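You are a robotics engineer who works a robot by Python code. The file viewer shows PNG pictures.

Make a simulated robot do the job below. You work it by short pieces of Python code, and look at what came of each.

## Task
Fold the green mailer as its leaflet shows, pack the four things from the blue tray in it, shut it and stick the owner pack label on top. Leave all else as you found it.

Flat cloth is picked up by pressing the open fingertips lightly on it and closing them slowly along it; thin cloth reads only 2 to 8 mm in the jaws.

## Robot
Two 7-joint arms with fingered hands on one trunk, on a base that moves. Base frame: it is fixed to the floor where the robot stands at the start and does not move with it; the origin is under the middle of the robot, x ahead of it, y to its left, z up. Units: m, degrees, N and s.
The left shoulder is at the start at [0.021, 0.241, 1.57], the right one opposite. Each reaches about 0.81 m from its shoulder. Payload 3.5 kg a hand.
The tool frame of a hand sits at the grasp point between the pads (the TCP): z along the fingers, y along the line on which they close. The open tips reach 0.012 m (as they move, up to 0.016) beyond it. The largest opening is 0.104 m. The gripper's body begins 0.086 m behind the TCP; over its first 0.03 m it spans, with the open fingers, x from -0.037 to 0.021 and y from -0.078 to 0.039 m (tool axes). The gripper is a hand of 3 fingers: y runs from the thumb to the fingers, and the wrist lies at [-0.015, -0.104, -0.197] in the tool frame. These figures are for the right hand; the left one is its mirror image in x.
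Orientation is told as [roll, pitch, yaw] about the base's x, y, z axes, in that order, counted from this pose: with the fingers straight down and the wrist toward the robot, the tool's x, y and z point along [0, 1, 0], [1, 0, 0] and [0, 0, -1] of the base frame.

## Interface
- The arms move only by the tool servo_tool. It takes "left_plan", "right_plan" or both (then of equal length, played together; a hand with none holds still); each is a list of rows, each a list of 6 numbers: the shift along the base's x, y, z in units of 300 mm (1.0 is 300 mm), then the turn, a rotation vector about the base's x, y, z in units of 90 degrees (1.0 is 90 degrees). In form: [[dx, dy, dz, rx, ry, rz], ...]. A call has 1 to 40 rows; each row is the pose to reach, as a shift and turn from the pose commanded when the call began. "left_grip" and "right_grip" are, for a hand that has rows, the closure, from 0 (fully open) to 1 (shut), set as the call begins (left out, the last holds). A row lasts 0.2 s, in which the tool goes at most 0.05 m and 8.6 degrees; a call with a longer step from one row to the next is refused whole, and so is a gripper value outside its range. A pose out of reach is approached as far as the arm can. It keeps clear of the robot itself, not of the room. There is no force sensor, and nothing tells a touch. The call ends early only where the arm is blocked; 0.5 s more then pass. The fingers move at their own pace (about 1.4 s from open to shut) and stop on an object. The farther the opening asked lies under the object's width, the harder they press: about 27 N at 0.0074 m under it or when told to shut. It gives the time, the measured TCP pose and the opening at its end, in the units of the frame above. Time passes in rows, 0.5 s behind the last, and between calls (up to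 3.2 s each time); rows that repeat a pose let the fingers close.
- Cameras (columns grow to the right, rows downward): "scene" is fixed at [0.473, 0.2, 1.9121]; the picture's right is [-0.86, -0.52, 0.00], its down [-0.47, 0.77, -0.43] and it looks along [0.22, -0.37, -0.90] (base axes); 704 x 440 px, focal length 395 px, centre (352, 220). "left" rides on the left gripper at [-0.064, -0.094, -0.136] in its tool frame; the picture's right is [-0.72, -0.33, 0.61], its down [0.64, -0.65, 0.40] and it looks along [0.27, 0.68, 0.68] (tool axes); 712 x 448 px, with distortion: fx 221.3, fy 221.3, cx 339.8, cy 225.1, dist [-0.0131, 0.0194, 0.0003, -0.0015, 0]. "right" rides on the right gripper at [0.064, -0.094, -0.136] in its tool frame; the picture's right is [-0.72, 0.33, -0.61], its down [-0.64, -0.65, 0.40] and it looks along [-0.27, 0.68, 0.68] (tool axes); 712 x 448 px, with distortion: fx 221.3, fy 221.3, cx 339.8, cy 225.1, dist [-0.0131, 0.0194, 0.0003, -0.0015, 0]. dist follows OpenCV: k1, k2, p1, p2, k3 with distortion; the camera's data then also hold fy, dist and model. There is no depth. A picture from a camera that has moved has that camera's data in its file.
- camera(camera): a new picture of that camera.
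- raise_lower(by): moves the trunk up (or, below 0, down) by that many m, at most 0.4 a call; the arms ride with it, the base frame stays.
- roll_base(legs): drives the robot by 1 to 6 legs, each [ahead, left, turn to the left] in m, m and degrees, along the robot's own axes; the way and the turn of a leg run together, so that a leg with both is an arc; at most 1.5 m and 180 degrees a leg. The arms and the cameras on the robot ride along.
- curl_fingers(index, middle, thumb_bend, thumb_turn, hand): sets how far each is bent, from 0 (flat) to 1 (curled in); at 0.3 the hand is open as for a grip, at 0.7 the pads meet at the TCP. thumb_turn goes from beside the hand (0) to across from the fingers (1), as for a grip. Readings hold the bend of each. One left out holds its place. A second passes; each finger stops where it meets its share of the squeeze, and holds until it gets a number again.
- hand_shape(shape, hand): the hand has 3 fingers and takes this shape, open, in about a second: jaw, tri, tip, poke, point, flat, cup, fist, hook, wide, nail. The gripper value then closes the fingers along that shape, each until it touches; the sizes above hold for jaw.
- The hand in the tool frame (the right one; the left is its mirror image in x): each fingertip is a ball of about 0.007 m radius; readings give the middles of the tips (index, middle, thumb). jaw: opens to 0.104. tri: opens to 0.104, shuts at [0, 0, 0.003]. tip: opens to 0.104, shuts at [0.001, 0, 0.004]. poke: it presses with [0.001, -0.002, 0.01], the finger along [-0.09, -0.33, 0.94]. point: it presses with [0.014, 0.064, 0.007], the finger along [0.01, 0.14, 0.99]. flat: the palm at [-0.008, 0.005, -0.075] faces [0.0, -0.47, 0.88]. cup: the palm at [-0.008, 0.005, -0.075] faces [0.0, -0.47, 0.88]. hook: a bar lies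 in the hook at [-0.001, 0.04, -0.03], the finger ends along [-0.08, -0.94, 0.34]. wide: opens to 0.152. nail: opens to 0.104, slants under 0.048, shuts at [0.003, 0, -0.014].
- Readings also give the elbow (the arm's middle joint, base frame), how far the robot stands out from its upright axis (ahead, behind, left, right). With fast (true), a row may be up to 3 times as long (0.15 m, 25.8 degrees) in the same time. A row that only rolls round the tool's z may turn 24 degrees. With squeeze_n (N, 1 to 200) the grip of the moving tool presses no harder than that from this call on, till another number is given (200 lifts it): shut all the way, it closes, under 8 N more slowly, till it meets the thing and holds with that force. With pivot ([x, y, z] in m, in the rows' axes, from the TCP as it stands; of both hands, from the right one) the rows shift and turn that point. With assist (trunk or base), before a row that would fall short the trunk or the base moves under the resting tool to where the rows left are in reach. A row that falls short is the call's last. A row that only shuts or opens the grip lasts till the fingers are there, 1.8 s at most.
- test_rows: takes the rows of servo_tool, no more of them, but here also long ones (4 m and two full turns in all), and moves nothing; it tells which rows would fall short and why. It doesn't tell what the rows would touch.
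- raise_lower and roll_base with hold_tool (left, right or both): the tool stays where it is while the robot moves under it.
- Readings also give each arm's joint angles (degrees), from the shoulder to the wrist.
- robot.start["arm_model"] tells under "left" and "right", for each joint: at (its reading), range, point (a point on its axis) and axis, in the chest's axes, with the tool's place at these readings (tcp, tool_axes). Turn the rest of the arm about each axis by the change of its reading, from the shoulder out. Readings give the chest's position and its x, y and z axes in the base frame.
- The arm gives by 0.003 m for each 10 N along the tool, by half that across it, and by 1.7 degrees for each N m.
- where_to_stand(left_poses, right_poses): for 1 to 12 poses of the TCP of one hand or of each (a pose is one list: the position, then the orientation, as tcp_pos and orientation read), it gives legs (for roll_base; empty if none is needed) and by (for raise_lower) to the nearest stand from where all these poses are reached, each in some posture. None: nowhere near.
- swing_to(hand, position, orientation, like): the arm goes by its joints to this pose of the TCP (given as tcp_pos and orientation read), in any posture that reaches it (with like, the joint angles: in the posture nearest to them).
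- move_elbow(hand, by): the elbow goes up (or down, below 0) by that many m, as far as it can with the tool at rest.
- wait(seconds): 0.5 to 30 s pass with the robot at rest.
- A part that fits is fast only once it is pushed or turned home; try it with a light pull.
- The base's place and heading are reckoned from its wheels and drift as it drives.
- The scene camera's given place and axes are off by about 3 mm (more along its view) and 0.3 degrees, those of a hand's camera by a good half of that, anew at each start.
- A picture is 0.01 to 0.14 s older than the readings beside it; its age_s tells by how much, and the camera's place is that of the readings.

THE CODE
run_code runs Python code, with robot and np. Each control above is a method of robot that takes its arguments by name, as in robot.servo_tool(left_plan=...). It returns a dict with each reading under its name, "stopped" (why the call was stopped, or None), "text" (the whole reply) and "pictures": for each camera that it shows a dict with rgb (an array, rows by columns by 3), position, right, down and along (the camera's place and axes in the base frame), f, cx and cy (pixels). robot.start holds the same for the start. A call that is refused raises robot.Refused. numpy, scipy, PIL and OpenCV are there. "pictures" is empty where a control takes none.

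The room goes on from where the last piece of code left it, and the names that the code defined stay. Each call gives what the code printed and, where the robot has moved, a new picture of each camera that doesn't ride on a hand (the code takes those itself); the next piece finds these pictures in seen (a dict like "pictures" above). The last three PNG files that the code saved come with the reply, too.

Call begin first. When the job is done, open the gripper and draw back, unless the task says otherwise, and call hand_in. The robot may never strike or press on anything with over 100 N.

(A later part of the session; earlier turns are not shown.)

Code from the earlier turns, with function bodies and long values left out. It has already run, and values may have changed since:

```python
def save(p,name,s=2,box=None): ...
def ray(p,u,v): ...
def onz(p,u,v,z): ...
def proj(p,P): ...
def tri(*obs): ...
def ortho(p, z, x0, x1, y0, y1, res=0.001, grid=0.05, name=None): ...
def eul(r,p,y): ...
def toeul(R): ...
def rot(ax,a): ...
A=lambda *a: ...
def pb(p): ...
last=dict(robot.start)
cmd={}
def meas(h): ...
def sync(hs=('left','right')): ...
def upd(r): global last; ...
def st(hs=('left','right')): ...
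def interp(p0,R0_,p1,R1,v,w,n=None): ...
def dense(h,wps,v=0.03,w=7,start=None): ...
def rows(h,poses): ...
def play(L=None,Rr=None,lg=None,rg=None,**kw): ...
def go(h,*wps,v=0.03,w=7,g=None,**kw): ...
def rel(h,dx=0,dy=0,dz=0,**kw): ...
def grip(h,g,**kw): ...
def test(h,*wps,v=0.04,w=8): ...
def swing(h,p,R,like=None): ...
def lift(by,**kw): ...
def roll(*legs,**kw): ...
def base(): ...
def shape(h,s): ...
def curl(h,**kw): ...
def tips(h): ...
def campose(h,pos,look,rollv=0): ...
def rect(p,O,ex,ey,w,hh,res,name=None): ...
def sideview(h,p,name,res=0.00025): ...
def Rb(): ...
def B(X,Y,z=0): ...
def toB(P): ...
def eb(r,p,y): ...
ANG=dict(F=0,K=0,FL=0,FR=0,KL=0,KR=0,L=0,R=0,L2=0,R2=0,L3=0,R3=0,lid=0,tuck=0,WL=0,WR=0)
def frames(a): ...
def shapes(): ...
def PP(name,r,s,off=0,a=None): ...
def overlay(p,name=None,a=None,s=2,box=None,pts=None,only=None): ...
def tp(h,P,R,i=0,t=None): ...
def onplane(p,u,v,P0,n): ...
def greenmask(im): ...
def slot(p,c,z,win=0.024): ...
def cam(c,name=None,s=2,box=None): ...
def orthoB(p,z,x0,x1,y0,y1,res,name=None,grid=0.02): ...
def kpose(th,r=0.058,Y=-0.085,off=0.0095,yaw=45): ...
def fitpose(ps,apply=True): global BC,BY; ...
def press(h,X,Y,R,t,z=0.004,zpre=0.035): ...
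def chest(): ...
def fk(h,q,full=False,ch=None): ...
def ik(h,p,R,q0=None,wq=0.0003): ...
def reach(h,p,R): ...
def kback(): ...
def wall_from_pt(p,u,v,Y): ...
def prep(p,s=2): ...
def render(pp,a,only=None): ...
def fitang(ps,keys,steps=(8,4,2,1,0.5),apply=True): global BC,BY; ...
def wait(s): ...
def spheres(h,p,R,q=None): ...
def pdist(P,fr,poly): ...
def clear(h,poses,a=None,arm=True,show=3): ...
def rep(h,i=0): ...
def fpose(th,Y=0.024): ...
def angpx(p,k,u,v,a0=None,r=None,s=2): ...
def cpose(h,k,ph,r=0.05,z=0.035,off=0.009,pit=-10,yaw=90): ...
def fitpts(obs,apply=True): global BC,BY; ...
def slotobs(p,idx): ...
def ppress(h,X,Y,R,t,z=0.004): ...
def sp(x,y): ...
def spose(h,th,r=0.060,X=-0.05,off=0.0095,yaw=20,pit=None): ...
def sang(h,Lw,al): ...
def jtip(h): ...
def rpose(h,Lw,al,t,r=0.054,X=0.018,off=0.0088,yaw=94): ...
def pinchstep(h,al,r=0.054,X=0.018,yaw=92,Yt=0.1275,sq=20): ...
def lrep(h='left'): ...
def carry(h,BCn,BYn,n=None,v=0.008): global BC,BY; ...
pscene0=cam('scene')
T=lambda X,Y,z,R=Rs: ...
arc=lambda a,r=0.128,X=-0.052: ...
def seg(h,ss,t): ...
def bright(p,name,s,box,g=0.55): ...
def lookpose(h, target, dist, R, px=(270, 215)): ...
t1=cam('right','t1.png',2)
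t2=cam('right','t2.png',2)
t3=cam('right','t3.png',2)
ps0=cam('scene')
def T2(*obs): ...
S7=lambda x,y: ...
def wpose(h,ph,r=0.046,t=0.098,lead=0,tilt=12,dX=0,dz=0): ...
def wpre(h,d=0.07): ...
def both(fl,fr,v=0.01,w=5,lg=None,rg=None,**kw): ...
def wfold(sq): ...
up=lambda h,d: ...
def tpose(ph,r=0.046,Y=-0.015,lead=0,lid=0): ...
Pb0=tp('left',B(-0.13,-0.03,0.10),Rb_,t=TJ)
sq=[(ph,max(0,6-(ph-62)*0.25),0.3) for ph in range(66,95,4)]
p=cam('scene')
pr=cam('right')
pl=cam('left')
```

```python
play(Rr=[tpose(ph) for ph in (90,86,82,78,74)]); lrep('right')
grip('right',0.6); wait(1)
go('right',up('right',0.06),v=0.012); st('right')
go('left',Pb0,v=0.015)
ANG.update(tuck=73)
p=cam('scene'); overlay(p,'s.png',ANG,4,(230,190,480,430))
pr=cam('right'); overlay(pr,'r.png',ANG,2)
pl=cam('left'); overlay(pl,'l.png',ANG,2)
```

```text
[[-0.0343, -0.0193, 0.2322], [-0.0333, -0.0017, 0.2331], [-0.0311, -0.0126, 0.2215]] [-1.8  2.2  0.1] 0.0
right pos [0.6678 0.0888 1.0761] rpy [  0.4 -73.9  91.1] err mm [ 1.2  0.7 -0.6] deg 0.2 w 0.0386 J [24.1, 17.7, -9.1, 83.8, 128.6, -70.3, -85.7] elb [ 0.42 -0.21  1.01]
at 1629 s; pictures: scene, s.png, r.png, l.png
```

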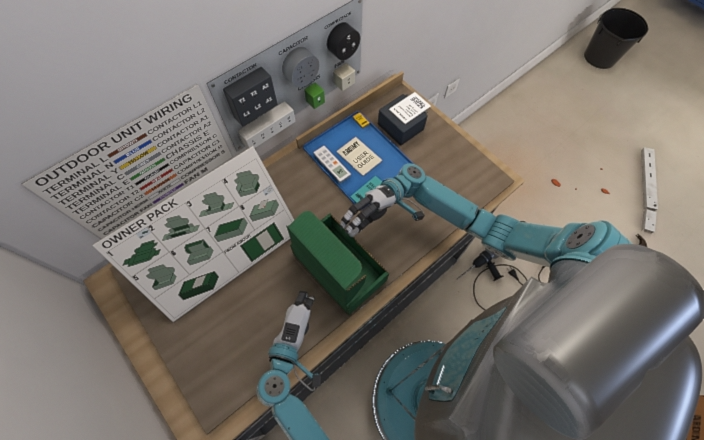

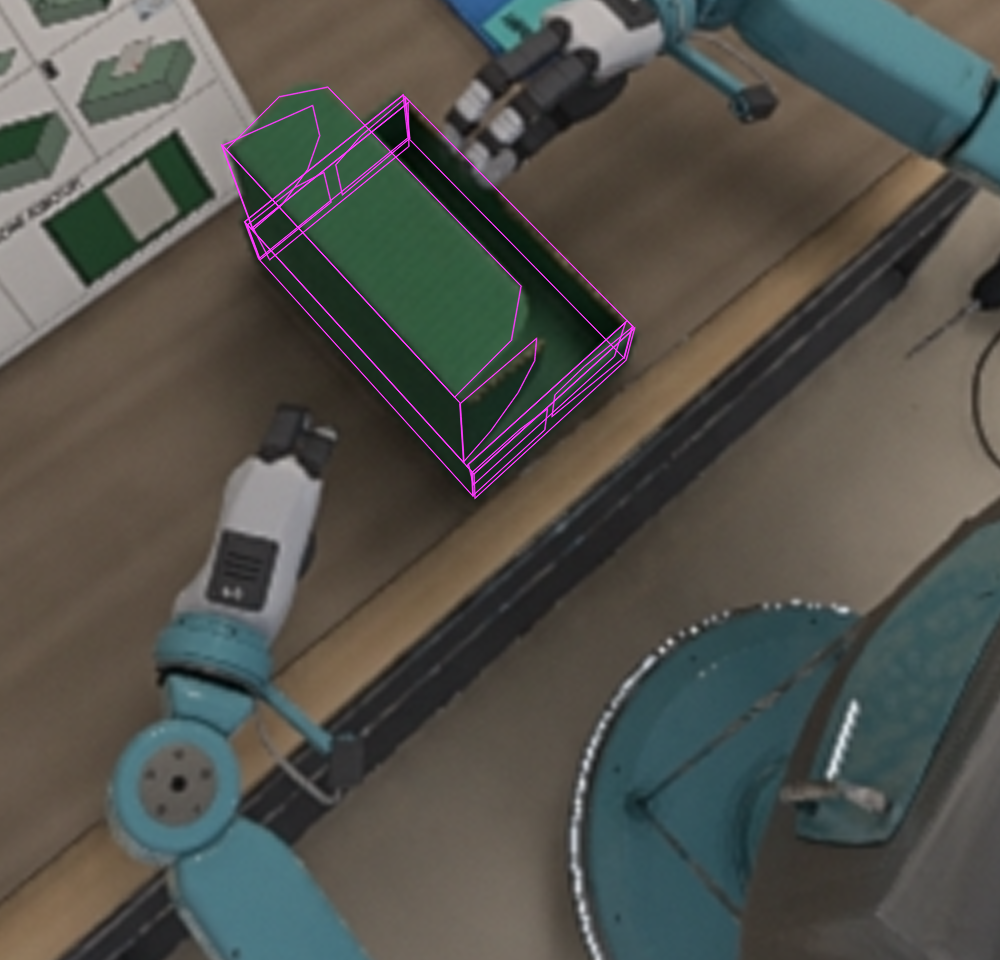

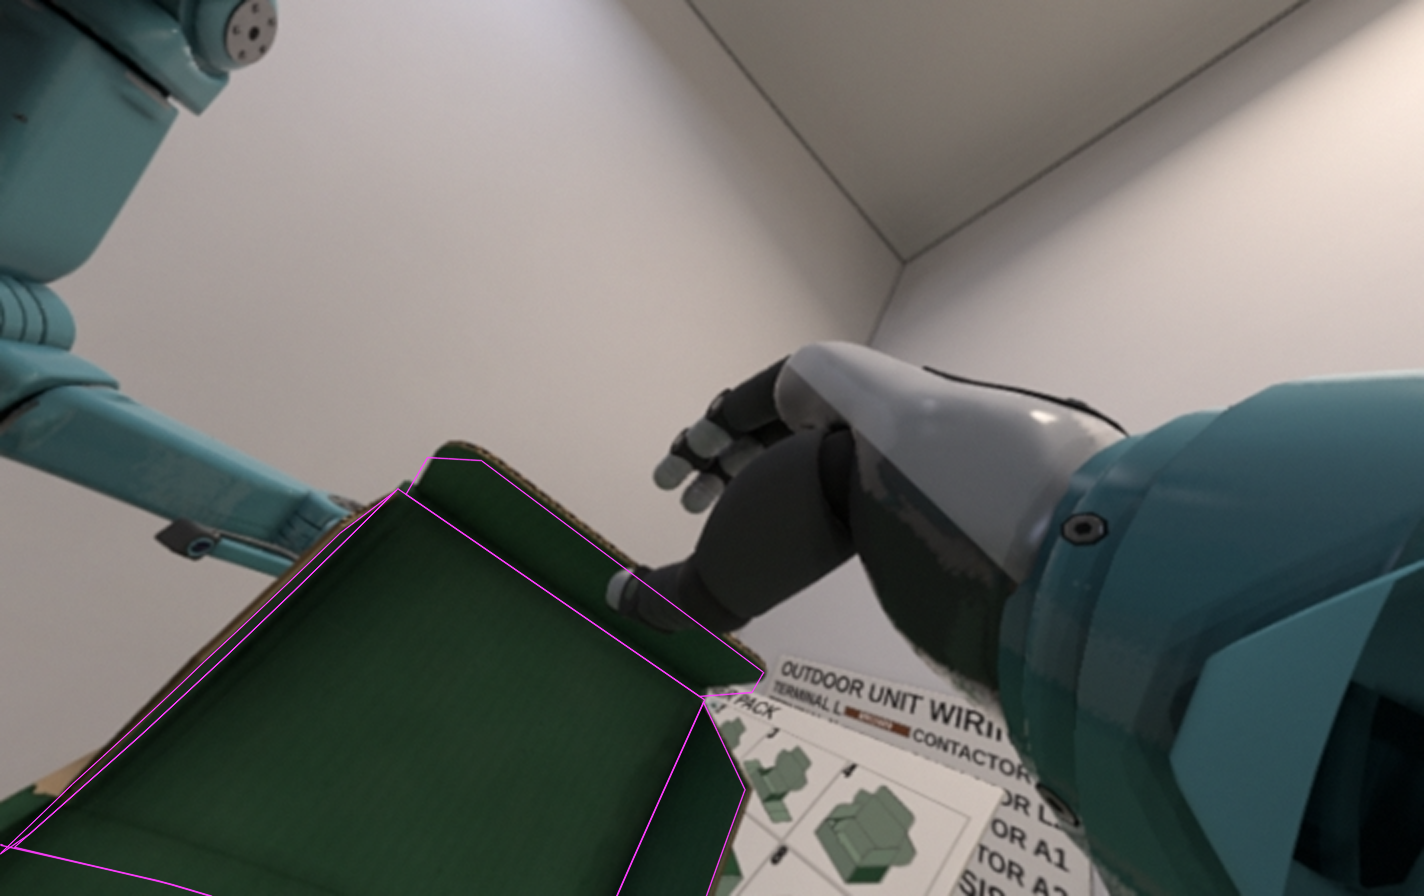

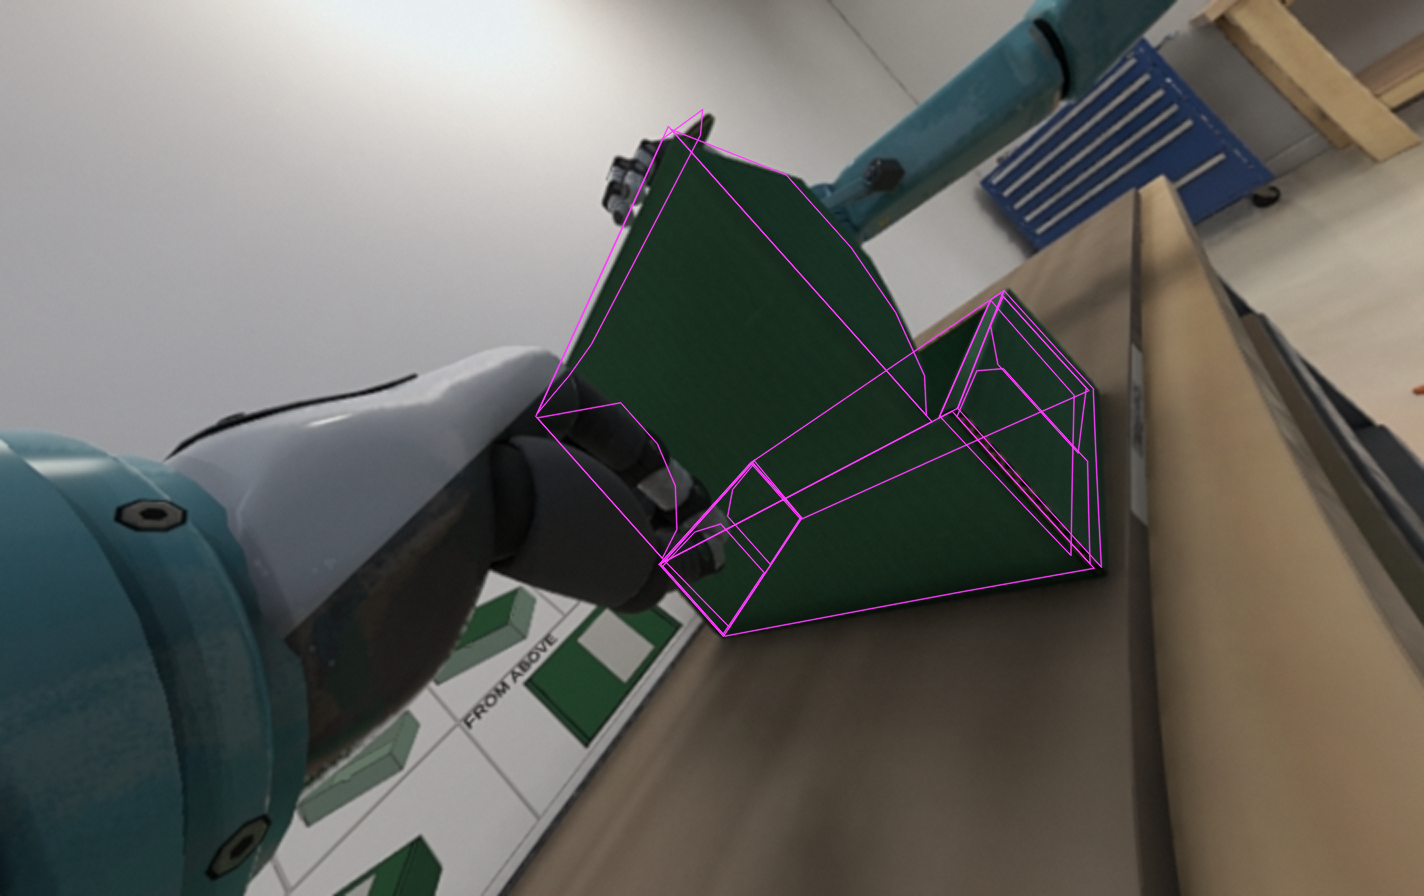

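```python
ANG.update(tuck=70)
go('right',(A(0.68,-0.02,1.08),eul(0,-50,90)),(A(0.72,-0.14,1.03),eul(0,0,70))); st('right')
go('left',(A(0.56,0.34,1.0),eul(0,-35,-40))); st('left')
ortho(pscene0,0.0,-0.2,0.9,-0.9,0.5,name='o1.png',res=0.0015,grid=0.1)
ortho(ps0,0.0,-0.2,0.9,-0.9,0.5,name='o2.png',res=0.0015,grid=0.1)
```

```text
right pos [ 0.7202 -0.1403  1.0293] rpy [ 0.3  0.1 69.5] err mm [ 0.2 -0.3 -0.7] deg 0.6 w 0.0386 J [44.1, 57.9, -27.2, 96.6, 88.6, -78.2, -35.7] elb [ 0.46 -0.36  1.15]
left pos [0.5579 0.3386 1.    ] rpy [  0.  -35.2 -39.9] err mm [-2.1 -1.4 -0. ] deg 0.2 w 0.0 J [-2.4, 39.4, -1.0, 123.8, 81.3, -46.2, -39.7] elb [0.15 0.51 1.03]
at 1633 s; pictures: scene, o1.png, o2.png
```

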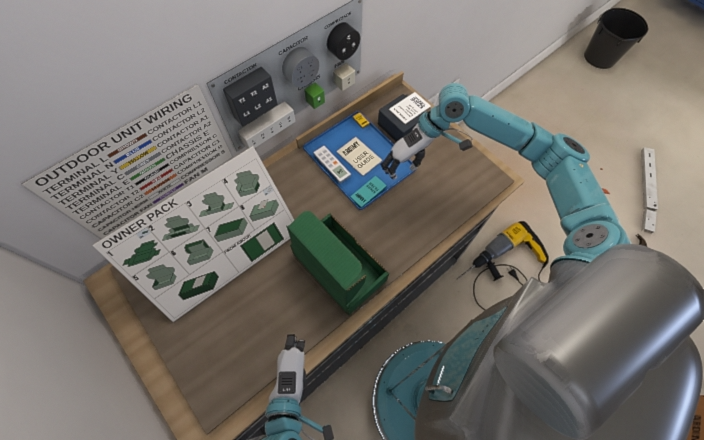

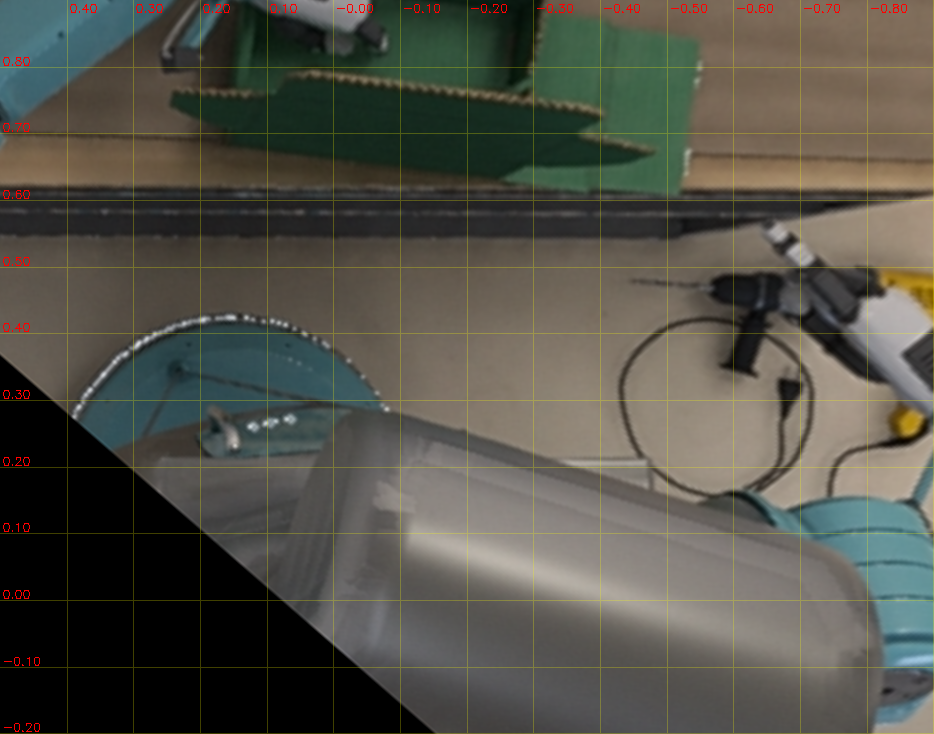

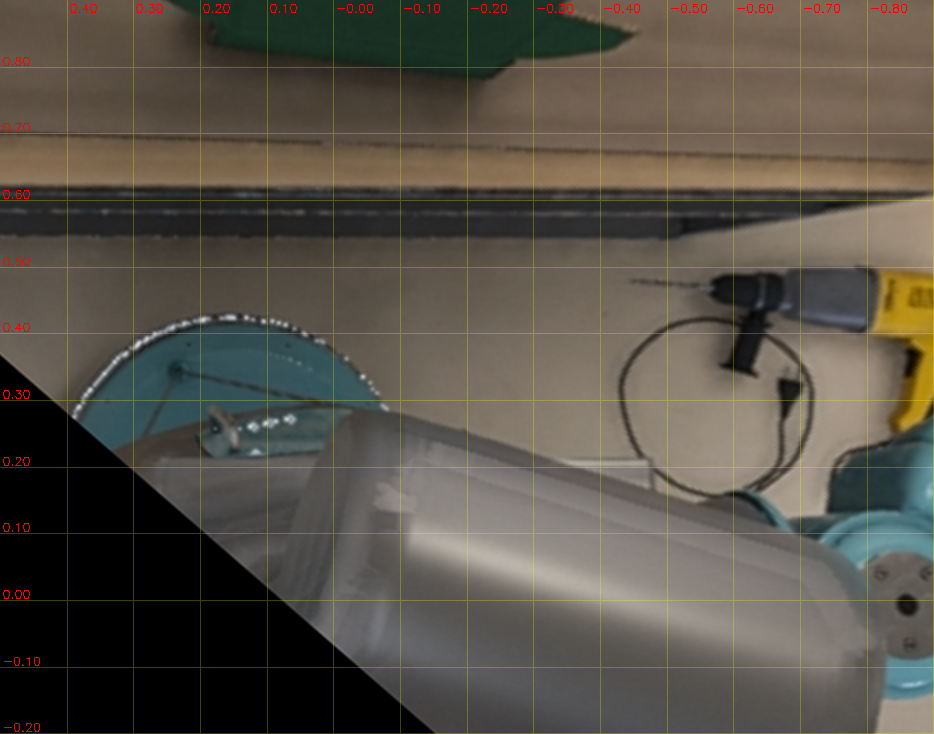

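```python
roll([0.03,-0.165,0],hold_tool='both'); base(); st('left'); st('right')
roll([0,0,26],hold_tool='both'); base(); st('left'); st('right')
lift(-0.05,hold_tool='both'); base()
for n,P in dict(guide=(A(0.93,-0.1745,0.845),eul(0,0,91.5)),remote=(A(0.96,-0.084,0.847),eul(0,0,87)),batt=(A(1.03,-0.273,0.85),eul(0,0,0)),place=(B(0.005,0,0.015),eb(0,0,180))).items():
    q,e=ik('right',*P,None); print(n,reach('right',*P),q.round(0),round(e,4))
p=cam('scene'); overlay(p,'s.png',ANG,4,(230,190,480,430))
pr=cam('right'); overlay(pr,'r.png',ANG,2)
```

```text
robot (bench) [ 0.249 -0.081] 11.5 chest [ 0.277 -0.072  1.271] [[0.9906, -0.11, -0.0811], [0.1104, 0.9939, 0.0002], [0.0806, -0.0092, 0.9967]] [-0.365, 0.389]
left pos [0.5596 0.3366 1.0004] rpy [ -0.1 -35.3 -40.2] err mm [0. 0. 0.] deg 0.0 w 0.0 J [-14.8, 44.1, 26.7, 107.0, 112.3, -64.2, -67.3] elb [0.16 0.37 1.07]
right pos [ 0.72   -0.1419  1.031 ] rpy [ 0.3  0.1 69.4] err mm [0. 0. 0.] deg 0.0 w 0.0386 J [48.3, 43.3, -38.2, 114.8, 69.8, -79.1, -6.7] elb [ 0.55 -0.46  1.12]
robot (bench) [ 0.249 -0.078] 37.0 chest [ 0.272 -0.059  1.27 ] [[0.9399, 0.3315, -0.0813], [-0.3326, 0.9431, 0.0], [0.0767, 0.027, 0.9967]] [-0.365, 0.389]
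left pos [0.5617 0.3358 1.0003] rpy [ -0.2 -35.4 -40.2] err mm [0. 0. 0.] deg 0.0 w 0.0 J [33.3, 30.0, -17.4, 85.5, 100.6, -71.6, -66.3] elb [0.17 0.35 1.05]
right pos [ 0.7202 -0.1432  1.0302] rpy [ 0.1 -0.2 69.4] err mm [0. 0. 0.] deg 0.0 w 0.0385 J [16.7, 113.7, -36.7, 136.7, 82.9, -20.5, 10.3] elb [ 0.61 -0.46  1.38]
robot (bench) [ 0.249 -0.078] 37.0 chest [ 0.281 -0.053  1.223] [[0.9369, 0.3305, -0.1137], [-0.3326, 0.9431, 0.0], [0.1072, 0.0378, 0.9935]] [-0.315, 0.439]
guide 0.537 [ 46.  62. -44.  57. 109. -66. -79.] 0.0007
remote 0.557 [ 59.  49. -50.  46. 102. -64. -71.] 0.001
batt 0.516 [ 41.  69. -46.  67.  52. -45.  43.] 0.0003
place 0.394 [ 50.  42. -64. 106.  54. -54.   3.] 0.0003
at 1643 s; pictures: scene, s.png, r.png
```

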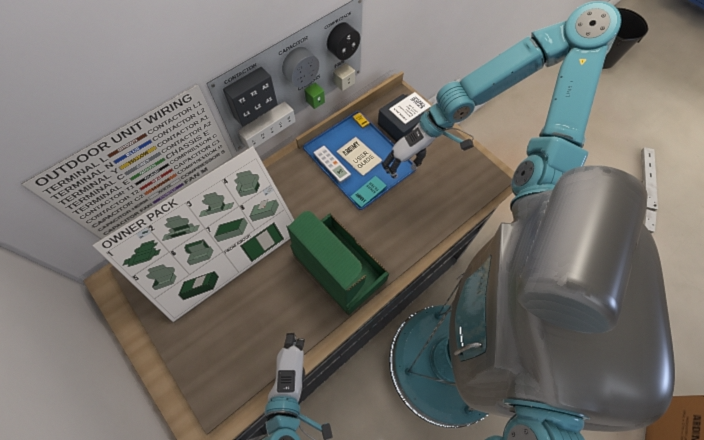

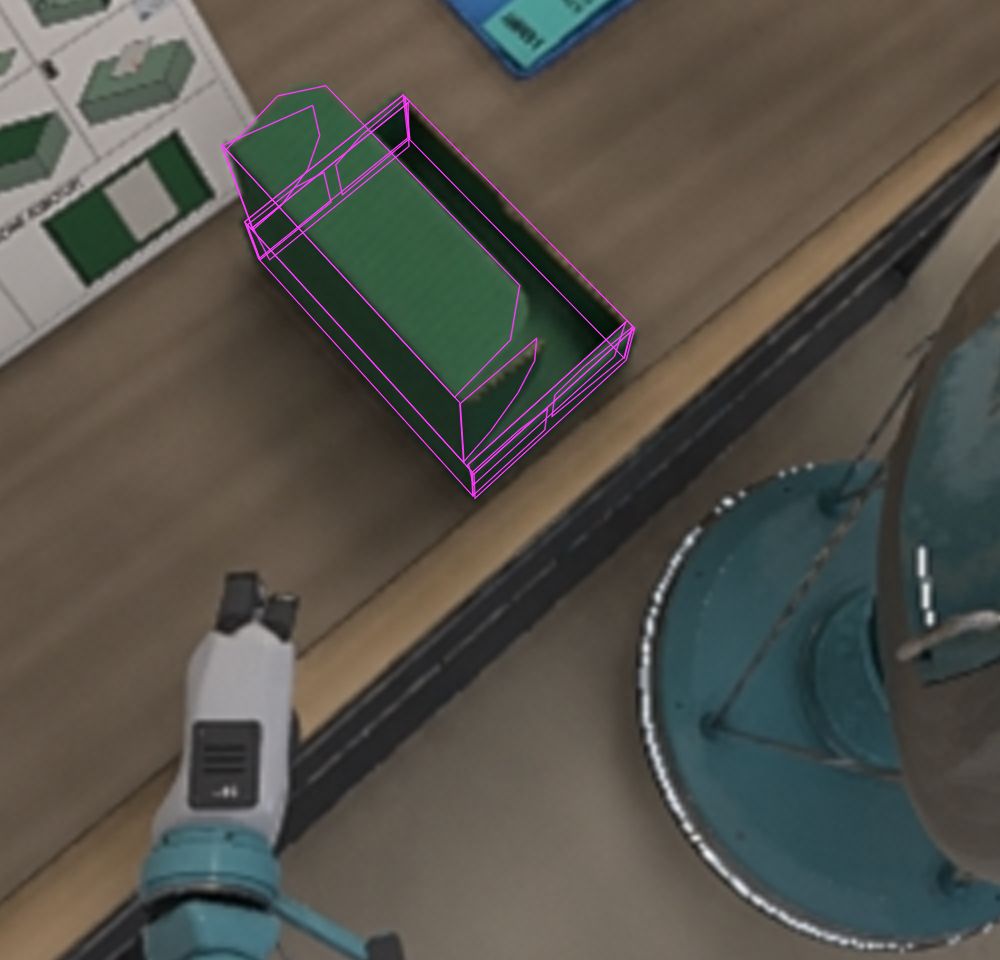

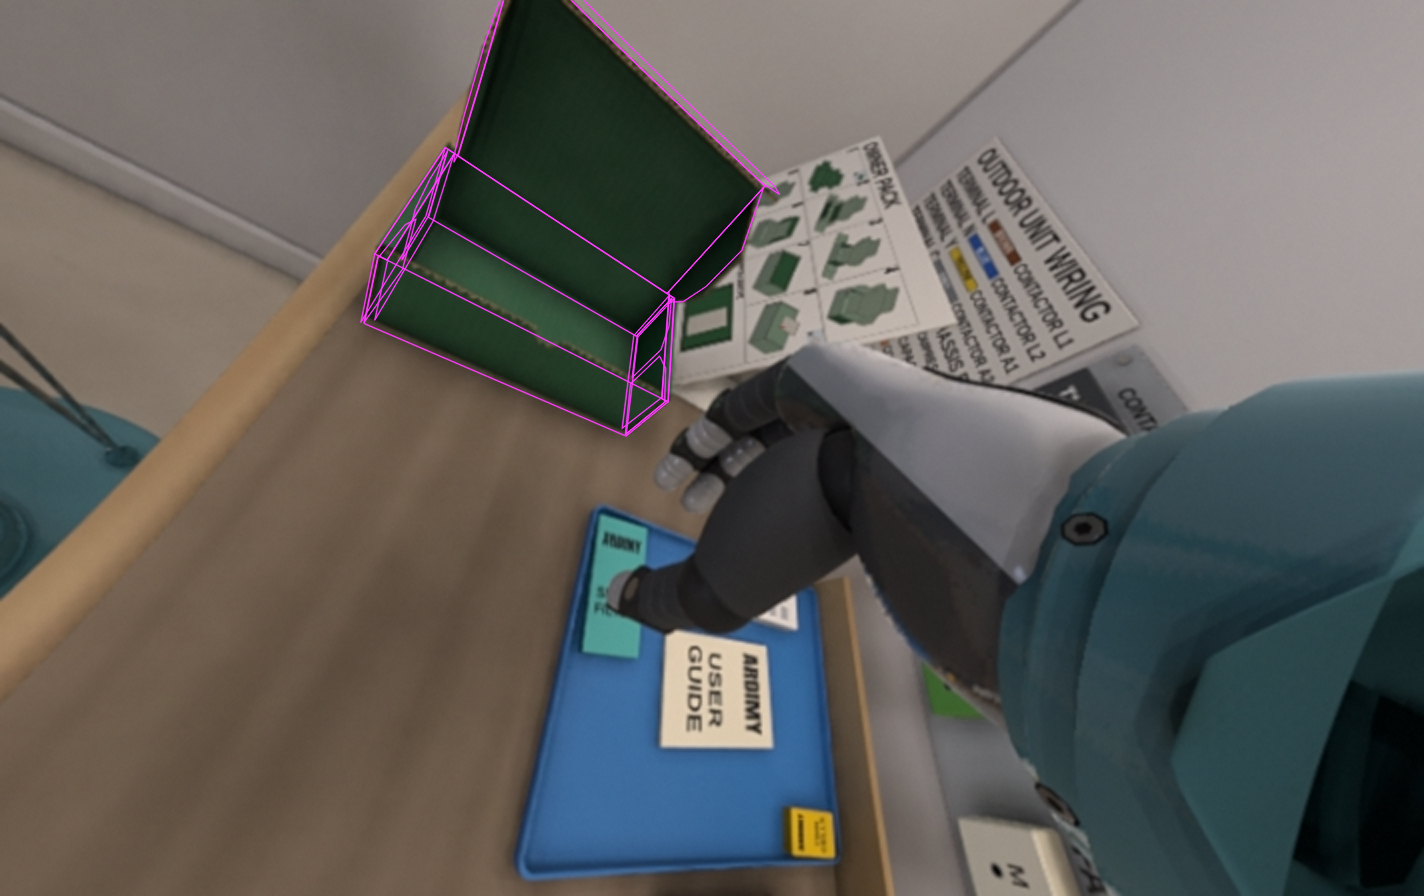

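```python
print('fan',T2((t2,546,289),(t3,531,291),S7(413,85)),'compS',T2((t1,836,314),(t2,643,196),(t3,622,202)),'chassis',T2((t1,632,297),(t2,437,187),S7(203,220)),'splash top',T2((t1,491,270),(t2,266,154),S7(50,488)))
Rg=eul(0,0,91.5)
go('right',(A(0.85,-0.17,0.99),eul(0,0,85)),(A(0.925,-0.1745,0.925),Rg),g=0.0); st('right')
g1=cam('right','r.png',2)
ortho(g1,0.840,0.76,1.08,-0.30,-0.02,name='o1.png',res=0.0004,grid=0.02)
print(tips('right').round(4))
```

```text
fan (array([ 1.1001, -0.2796,  0.959 ]), [0.8, 0.8, 1.5]) compS (array([ 1.0988, -0.2971,  1.0817]), [1.4, 1.2, 0.2]) chassis (array([ 1.1036, -0.1589,  0.9582]), [1.3, 1.1, 0.5]) splash top (array([ 1.0858, -0.0469,  0.8815]), [3.2, 1.5, 2.1])
right pos [ 0.9249 -0.1747  0.9224] rpy [ 0.1  0.  91.6] err mm [-0.1 -0.2 -2.6] deg 0.1 w 0.0969 J [44.7, 67.1, -33.3, 67.7, 104.8, -73.9, -68.0] elb [ 0.69 -0.39  1.13]
[[ 0.9179 -0.1156  0.9193]
 [ 0.9338 -0.1156  0.9183]
 [ 0.9266 -0.2356  0.9202]]
at 1646 s; pictures: scene, r.png, o1.png
```

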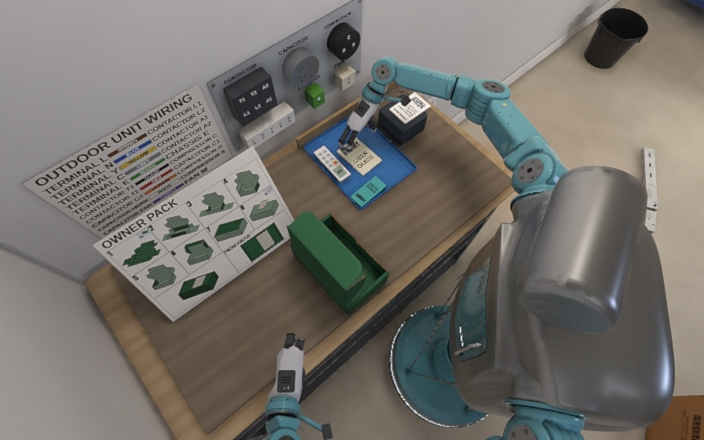

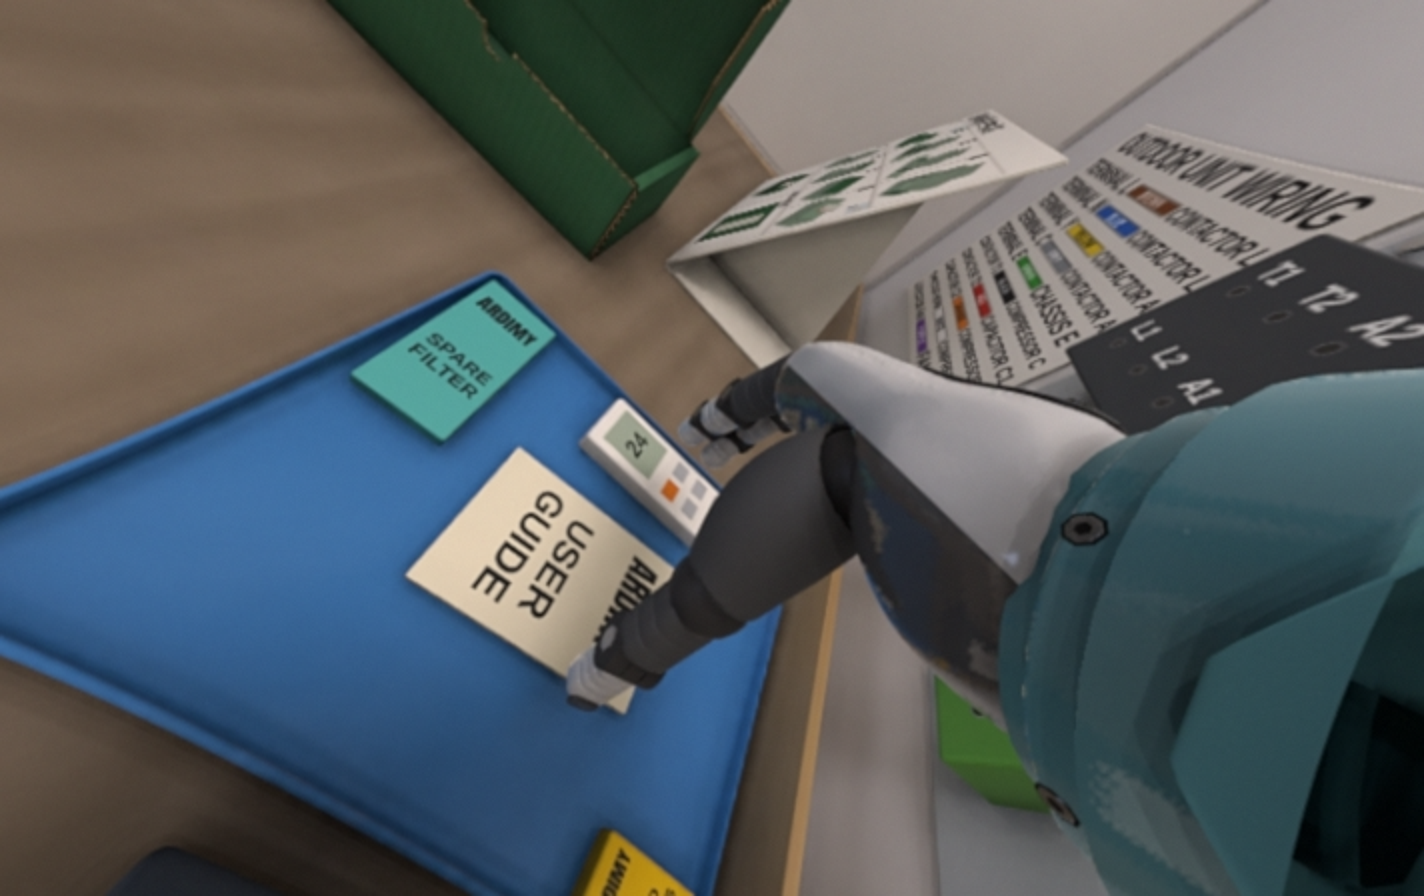

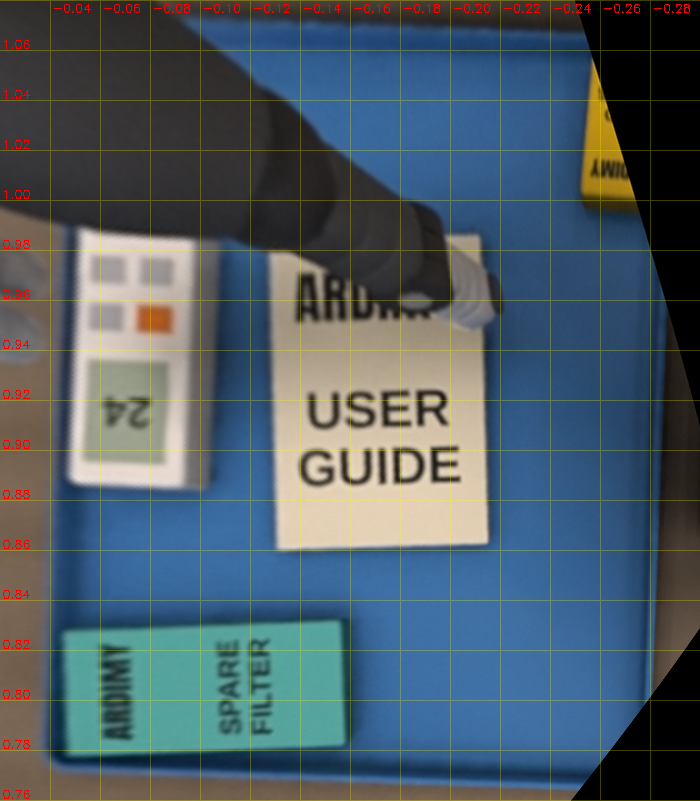

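```python
go('right',(A(0.9235,-0.173,0.872),Rg),g=0.08,v=0.012); st('right'); print(tips('right').round(4))
g2=cam('right','r.png',2)
ortho(g2,0.840,0.76,1.08,-0.30,-0.02,name='o1.png',res=0.0004,grid=0.02)
```

```text
right pos [ 0.9235 -0.1731  0.8723] rpy [ 0.   0.  91.4] err mm [ 0.  -0.1  0.3] deg 0.1 w 0.0936 J [40.8, 63.3, -33.5, 63.4, 104.1, -69.7, -72.9] elb [ 0.68 -0.38  1.11]
[[ 0.9158 -0.1179  0.8689]
 [ 0.9336 -0.1172  0.8686]
 [ 0.9246 -0.2284  0.8689]]
at 1649 s; pictures: scene, r.png, o1.png
```

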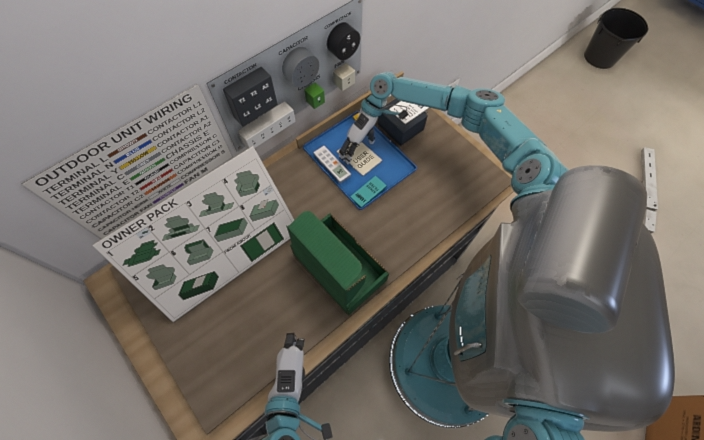

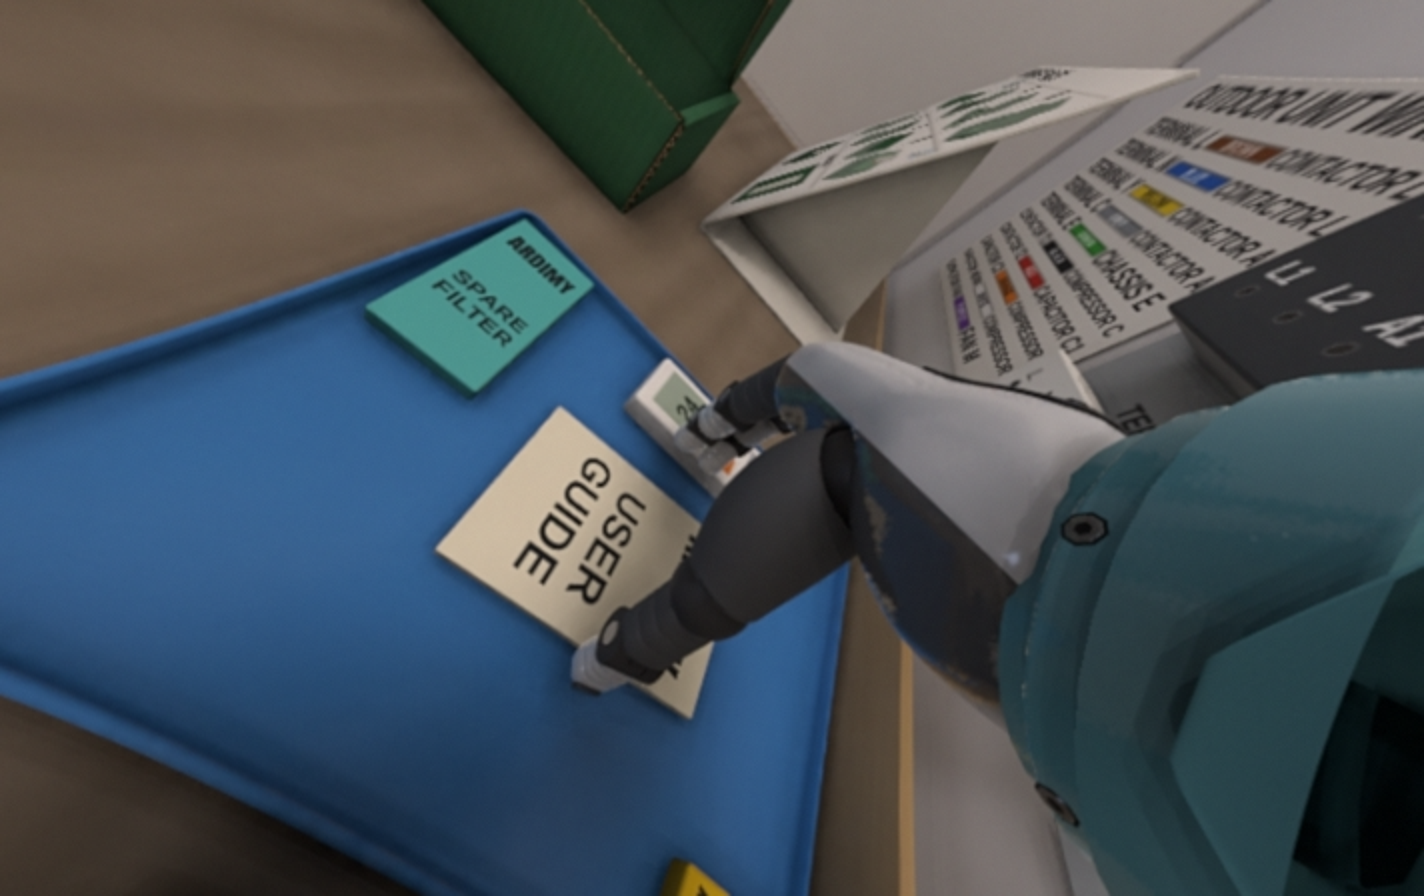

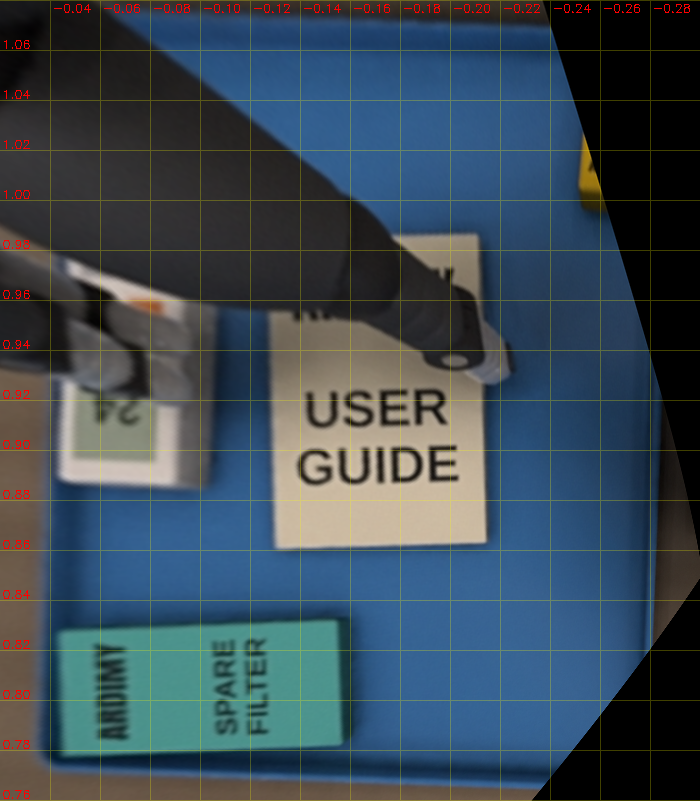

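```python
def trep(h='right'): print(cmd[h][0].round(4),'err',((meas(h)[0]-cmd[h][0])*1000).round(1),'tips',tips(h).round(4).tolist(),'w',last[h+'_grip_width'])
for z in (0.853,0.849,0.847,0.845):
    go('right',(A(0.9235,-0.172,z),Rg),v=0.005); trep()
g3=cam('right','r.png',3,(180,140,440,400))
```

```text
[ 0.9235 -0.172   0.853 ] err [ 0.1 -1.4  0.5] tips [[0.9159, -0.1182, 0.8501], [0.9336, -0.1175, 0.8498], [0.9247, -0.2286, 0.8501]] w 0.0936
[ 0.9235 -0.172   0.849 ] err [ 0.7 -0.2  0.1] tips [[0.9164, -0.1171, 0.8457], [0.9342, -0.1164, 0.8454], [0.9252, -0.2275, 0.8457]] w 0.0935
[ 0.9235 -0.172   0.847 ] err [ 1.  -0.6  1.6] tips [[0.9168, -0.1175, 0.8453], [0.9346, -0.1168, 0.845], [0.9256, -0.2279, 0.8451]] w 0.0936
[ 0.9235 -0.172   0.845 ] err [0.2 0.4 2. ] tips [[0.9161, -0.1164, 0.844], [0.9339, -0.1157, 0.8437], [0.9245, -0.2268, 0.8432]] w 0.0929
at 1652 s; pictures: scene, r.png
```

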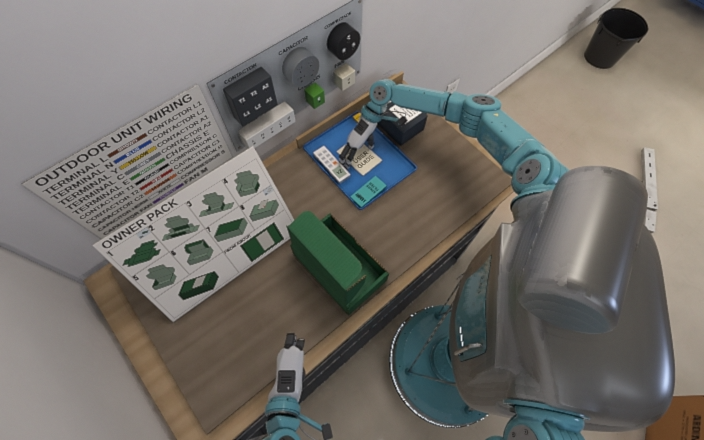

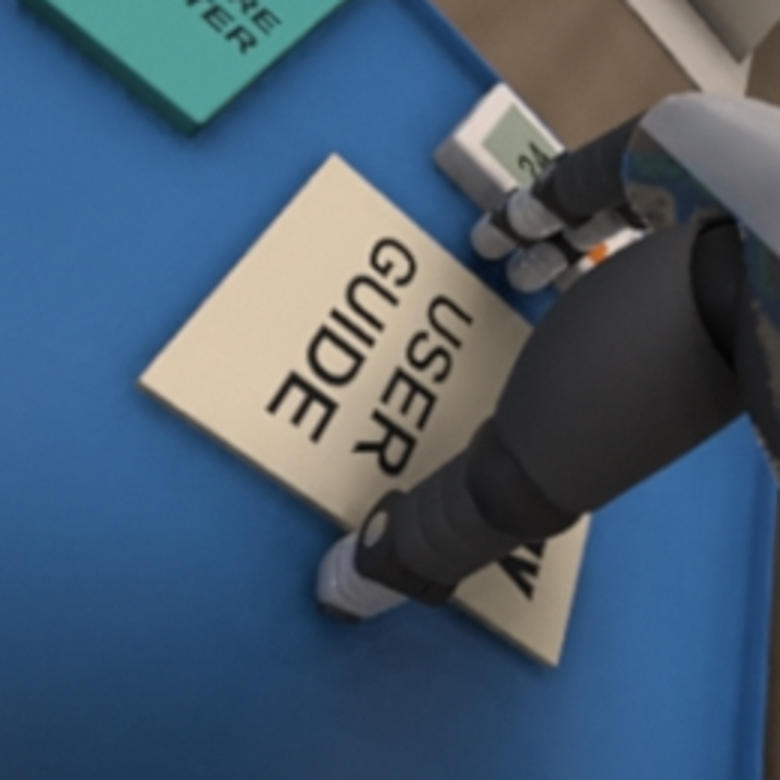

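```python
go('right',(A(0.9235,-0.172,0.8458),Rg),v=0.005)
grip('right',0.45,squeeze_n=10); wait(1.5); trep()
go('right',(A(0.9235,-0.172,0.862),Rg),v=0.003); trep()
g4=cam('right','r.png',3,(180,140,440,400))
```

```text
[ 0.9235 -0.172   0.8458] err [ 1.2 -0.1  2.7] tips [[0.9169, -0.125, 0.8441], [0.9348, -0.1245, 0.8446], [0.9259, -0.2198, 0.8461]] w 0.0774
[ 0.9235 -0.172   0.862 ] err [-0.2  0.7 -0.5] tips [[0.9166, -0.1365, 0.8579], [0.9339, -0.1356, 0.8575], [0.9243, -0.2063, 0.8583]] w 0.0571
at 1656 s; pictures: scene, r.png
```

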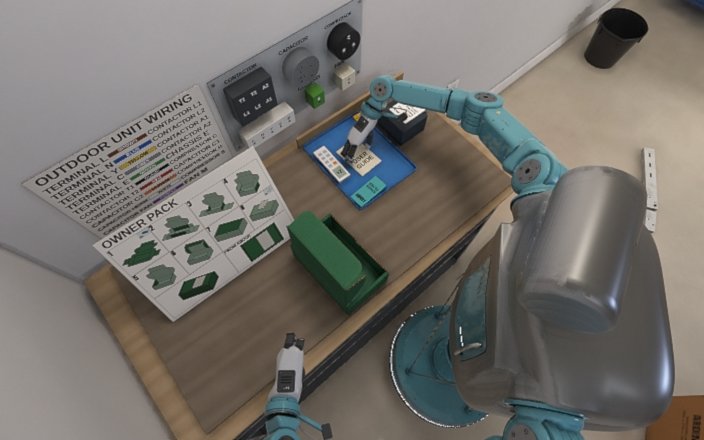

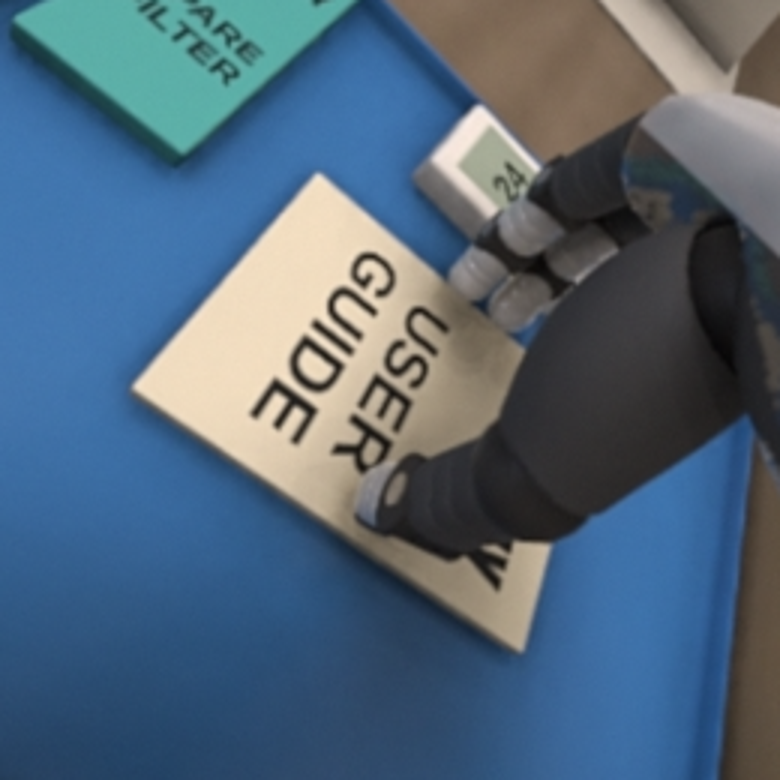

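```python
grip('right',0.08); wait(1)
ortho(g4,0.8405,0.84,1.0,-0.24,-0.10,name='o1.png',res=0.0002,grid=0.01)
Rg2=eul(0,-1.0,91.5)
go('right',(A(0.9235,-0.171,0.851),Rg2),v=0.005); go('right',(A(0.9235,-0.171,0.8435),Rg2),v=0.003); trep()
for g in (0.13,0.18,0.24,0.30):
    grip('right',g,squeeze_n=8); trep()
g5=cam('right','r.png',3,(180,140,440,400))
```

```text
[ 0.9235 -0.171   0.8435] err [-0.5  0.4  2.8] tips [[0.9146, -0.1167, 0.8433], [0.9329, -0.1153, 0.8433], [0.9257, -0.2262, 0.8424]] w 0.0937
[ 0.9235 -0.171   0.8435] err [ 1.5 -0.2  3.6] tips [[0.9182, -0.1215, 0.8412], [0.935, -0.1193, 0.8437], [0.9261, -0.2204, 0.8428]] w 0.0918
[ 0.9235 -0.171   0.8435] err [ 1.5 -0.4  3.5] tips [[0.9169, -0.1227, 0.842], [0.9344, -0.1208, 0.8428], [0.926, -0.2206, 0.8429]] w 0.0892
[ 0.9235 -0.171   0.8435] err [ 1.6 -0.3  3.9] tips [[0.9176, -0.1226, 0.8422], [0.9347, -0.1216, 0.8441], [0.9259, -0.2186, 0.8436]] w 0.0902
[ 0.9235 -0.171   0.8435] err [ 1.6 -0.3  3.7] tips [[0.9176, -0.1227, 0.8419], [0.9347, -0.1216, 0.8438], [0.9259, -0.2186, 0.8435]] w 0.0901
at 1662 s; pictures: scene, o1.png, r.png
```

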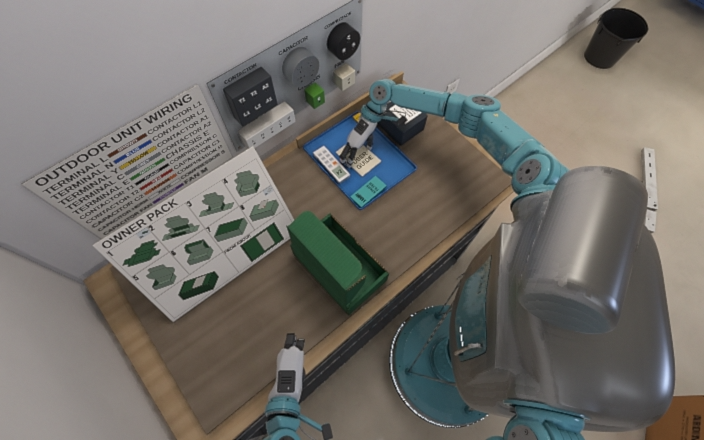

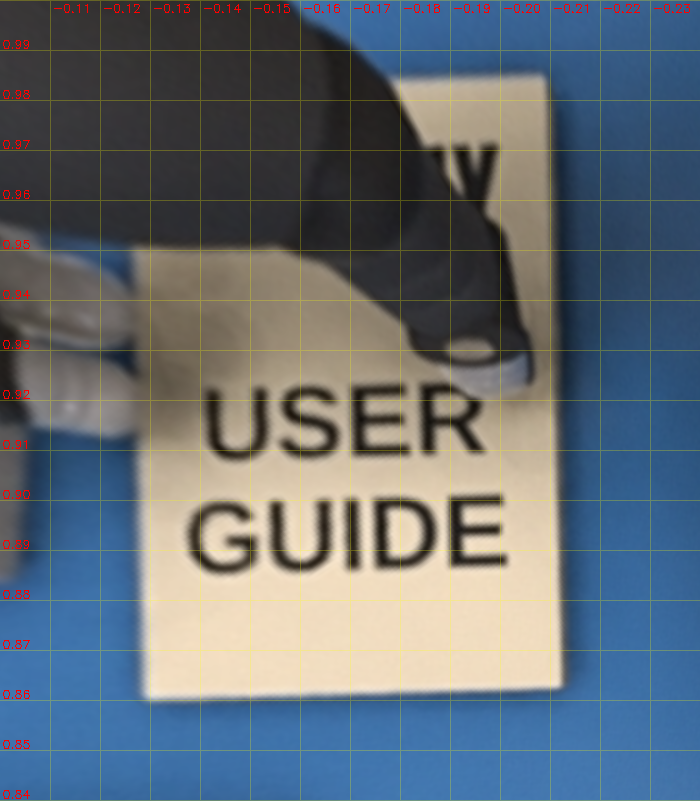

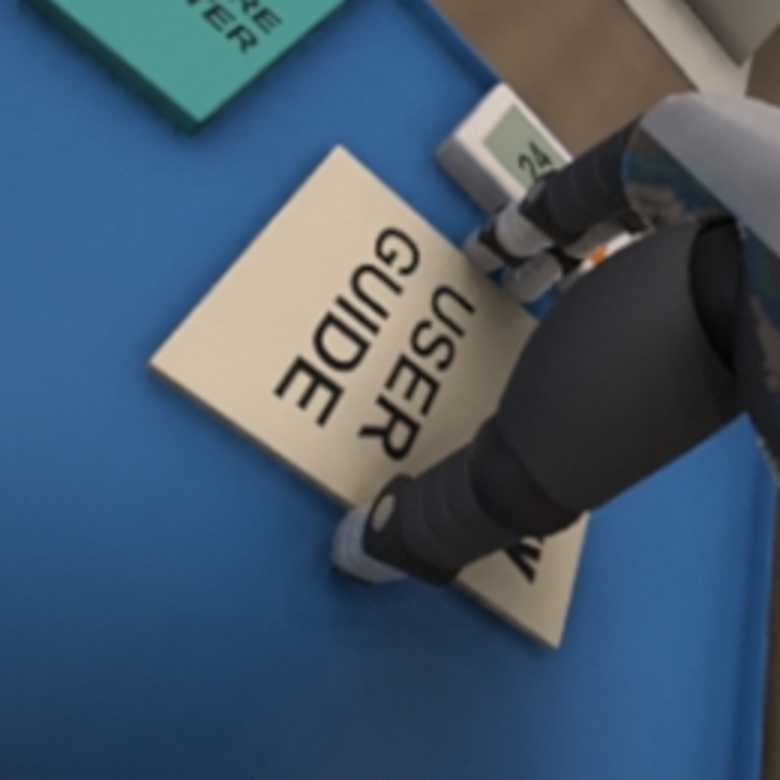

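```python
for z in (0.848,0.852,0.860):
    go('right',(A(0.9235,-0.171,z),Rg2),v=0.004); trep()
wait(3); trep()
g6=cam('right','r.png',3,(180,140,440,400))
```

```text
[ 0.9235 -0.171   0.848 ] err [-0.1 -0.5  0.6] tips [[0.9159, -0.1238, 0.8431], [0.9329, -0.1217, 0.8456], [0.9244, -0.2178, 0.8441]] w 0.0852
[ 0.9235 -0.171   0.852 ] err [ 0.3 -0.9  0.4] tips [[0.9159, -0.1265, 0.8469], [0.9332, -0.124, 0.8491], [0.9251, -0.2149, 0.8475]] w 0.0846
[ 0.9235 -0.171   0.86  ] err [-1.  -0.8  0.7] tips [[0.9152, -0.128, 0.858], [0.9322, -0.1283, 0.8579], [0.9242, -0.2163, 0.8569]] w 0.0715
[ 0.9235 -0.171   0.86  ] err [-1.1 -1.1  0.5] tips [[0.9151, -0.1282, 0.8578], [0.9321, -0.1286, 0.8577], [0.9241, -0.2166, 0.8567]] w 0.0715
at 1669 s; pictures: scene, r.png
```

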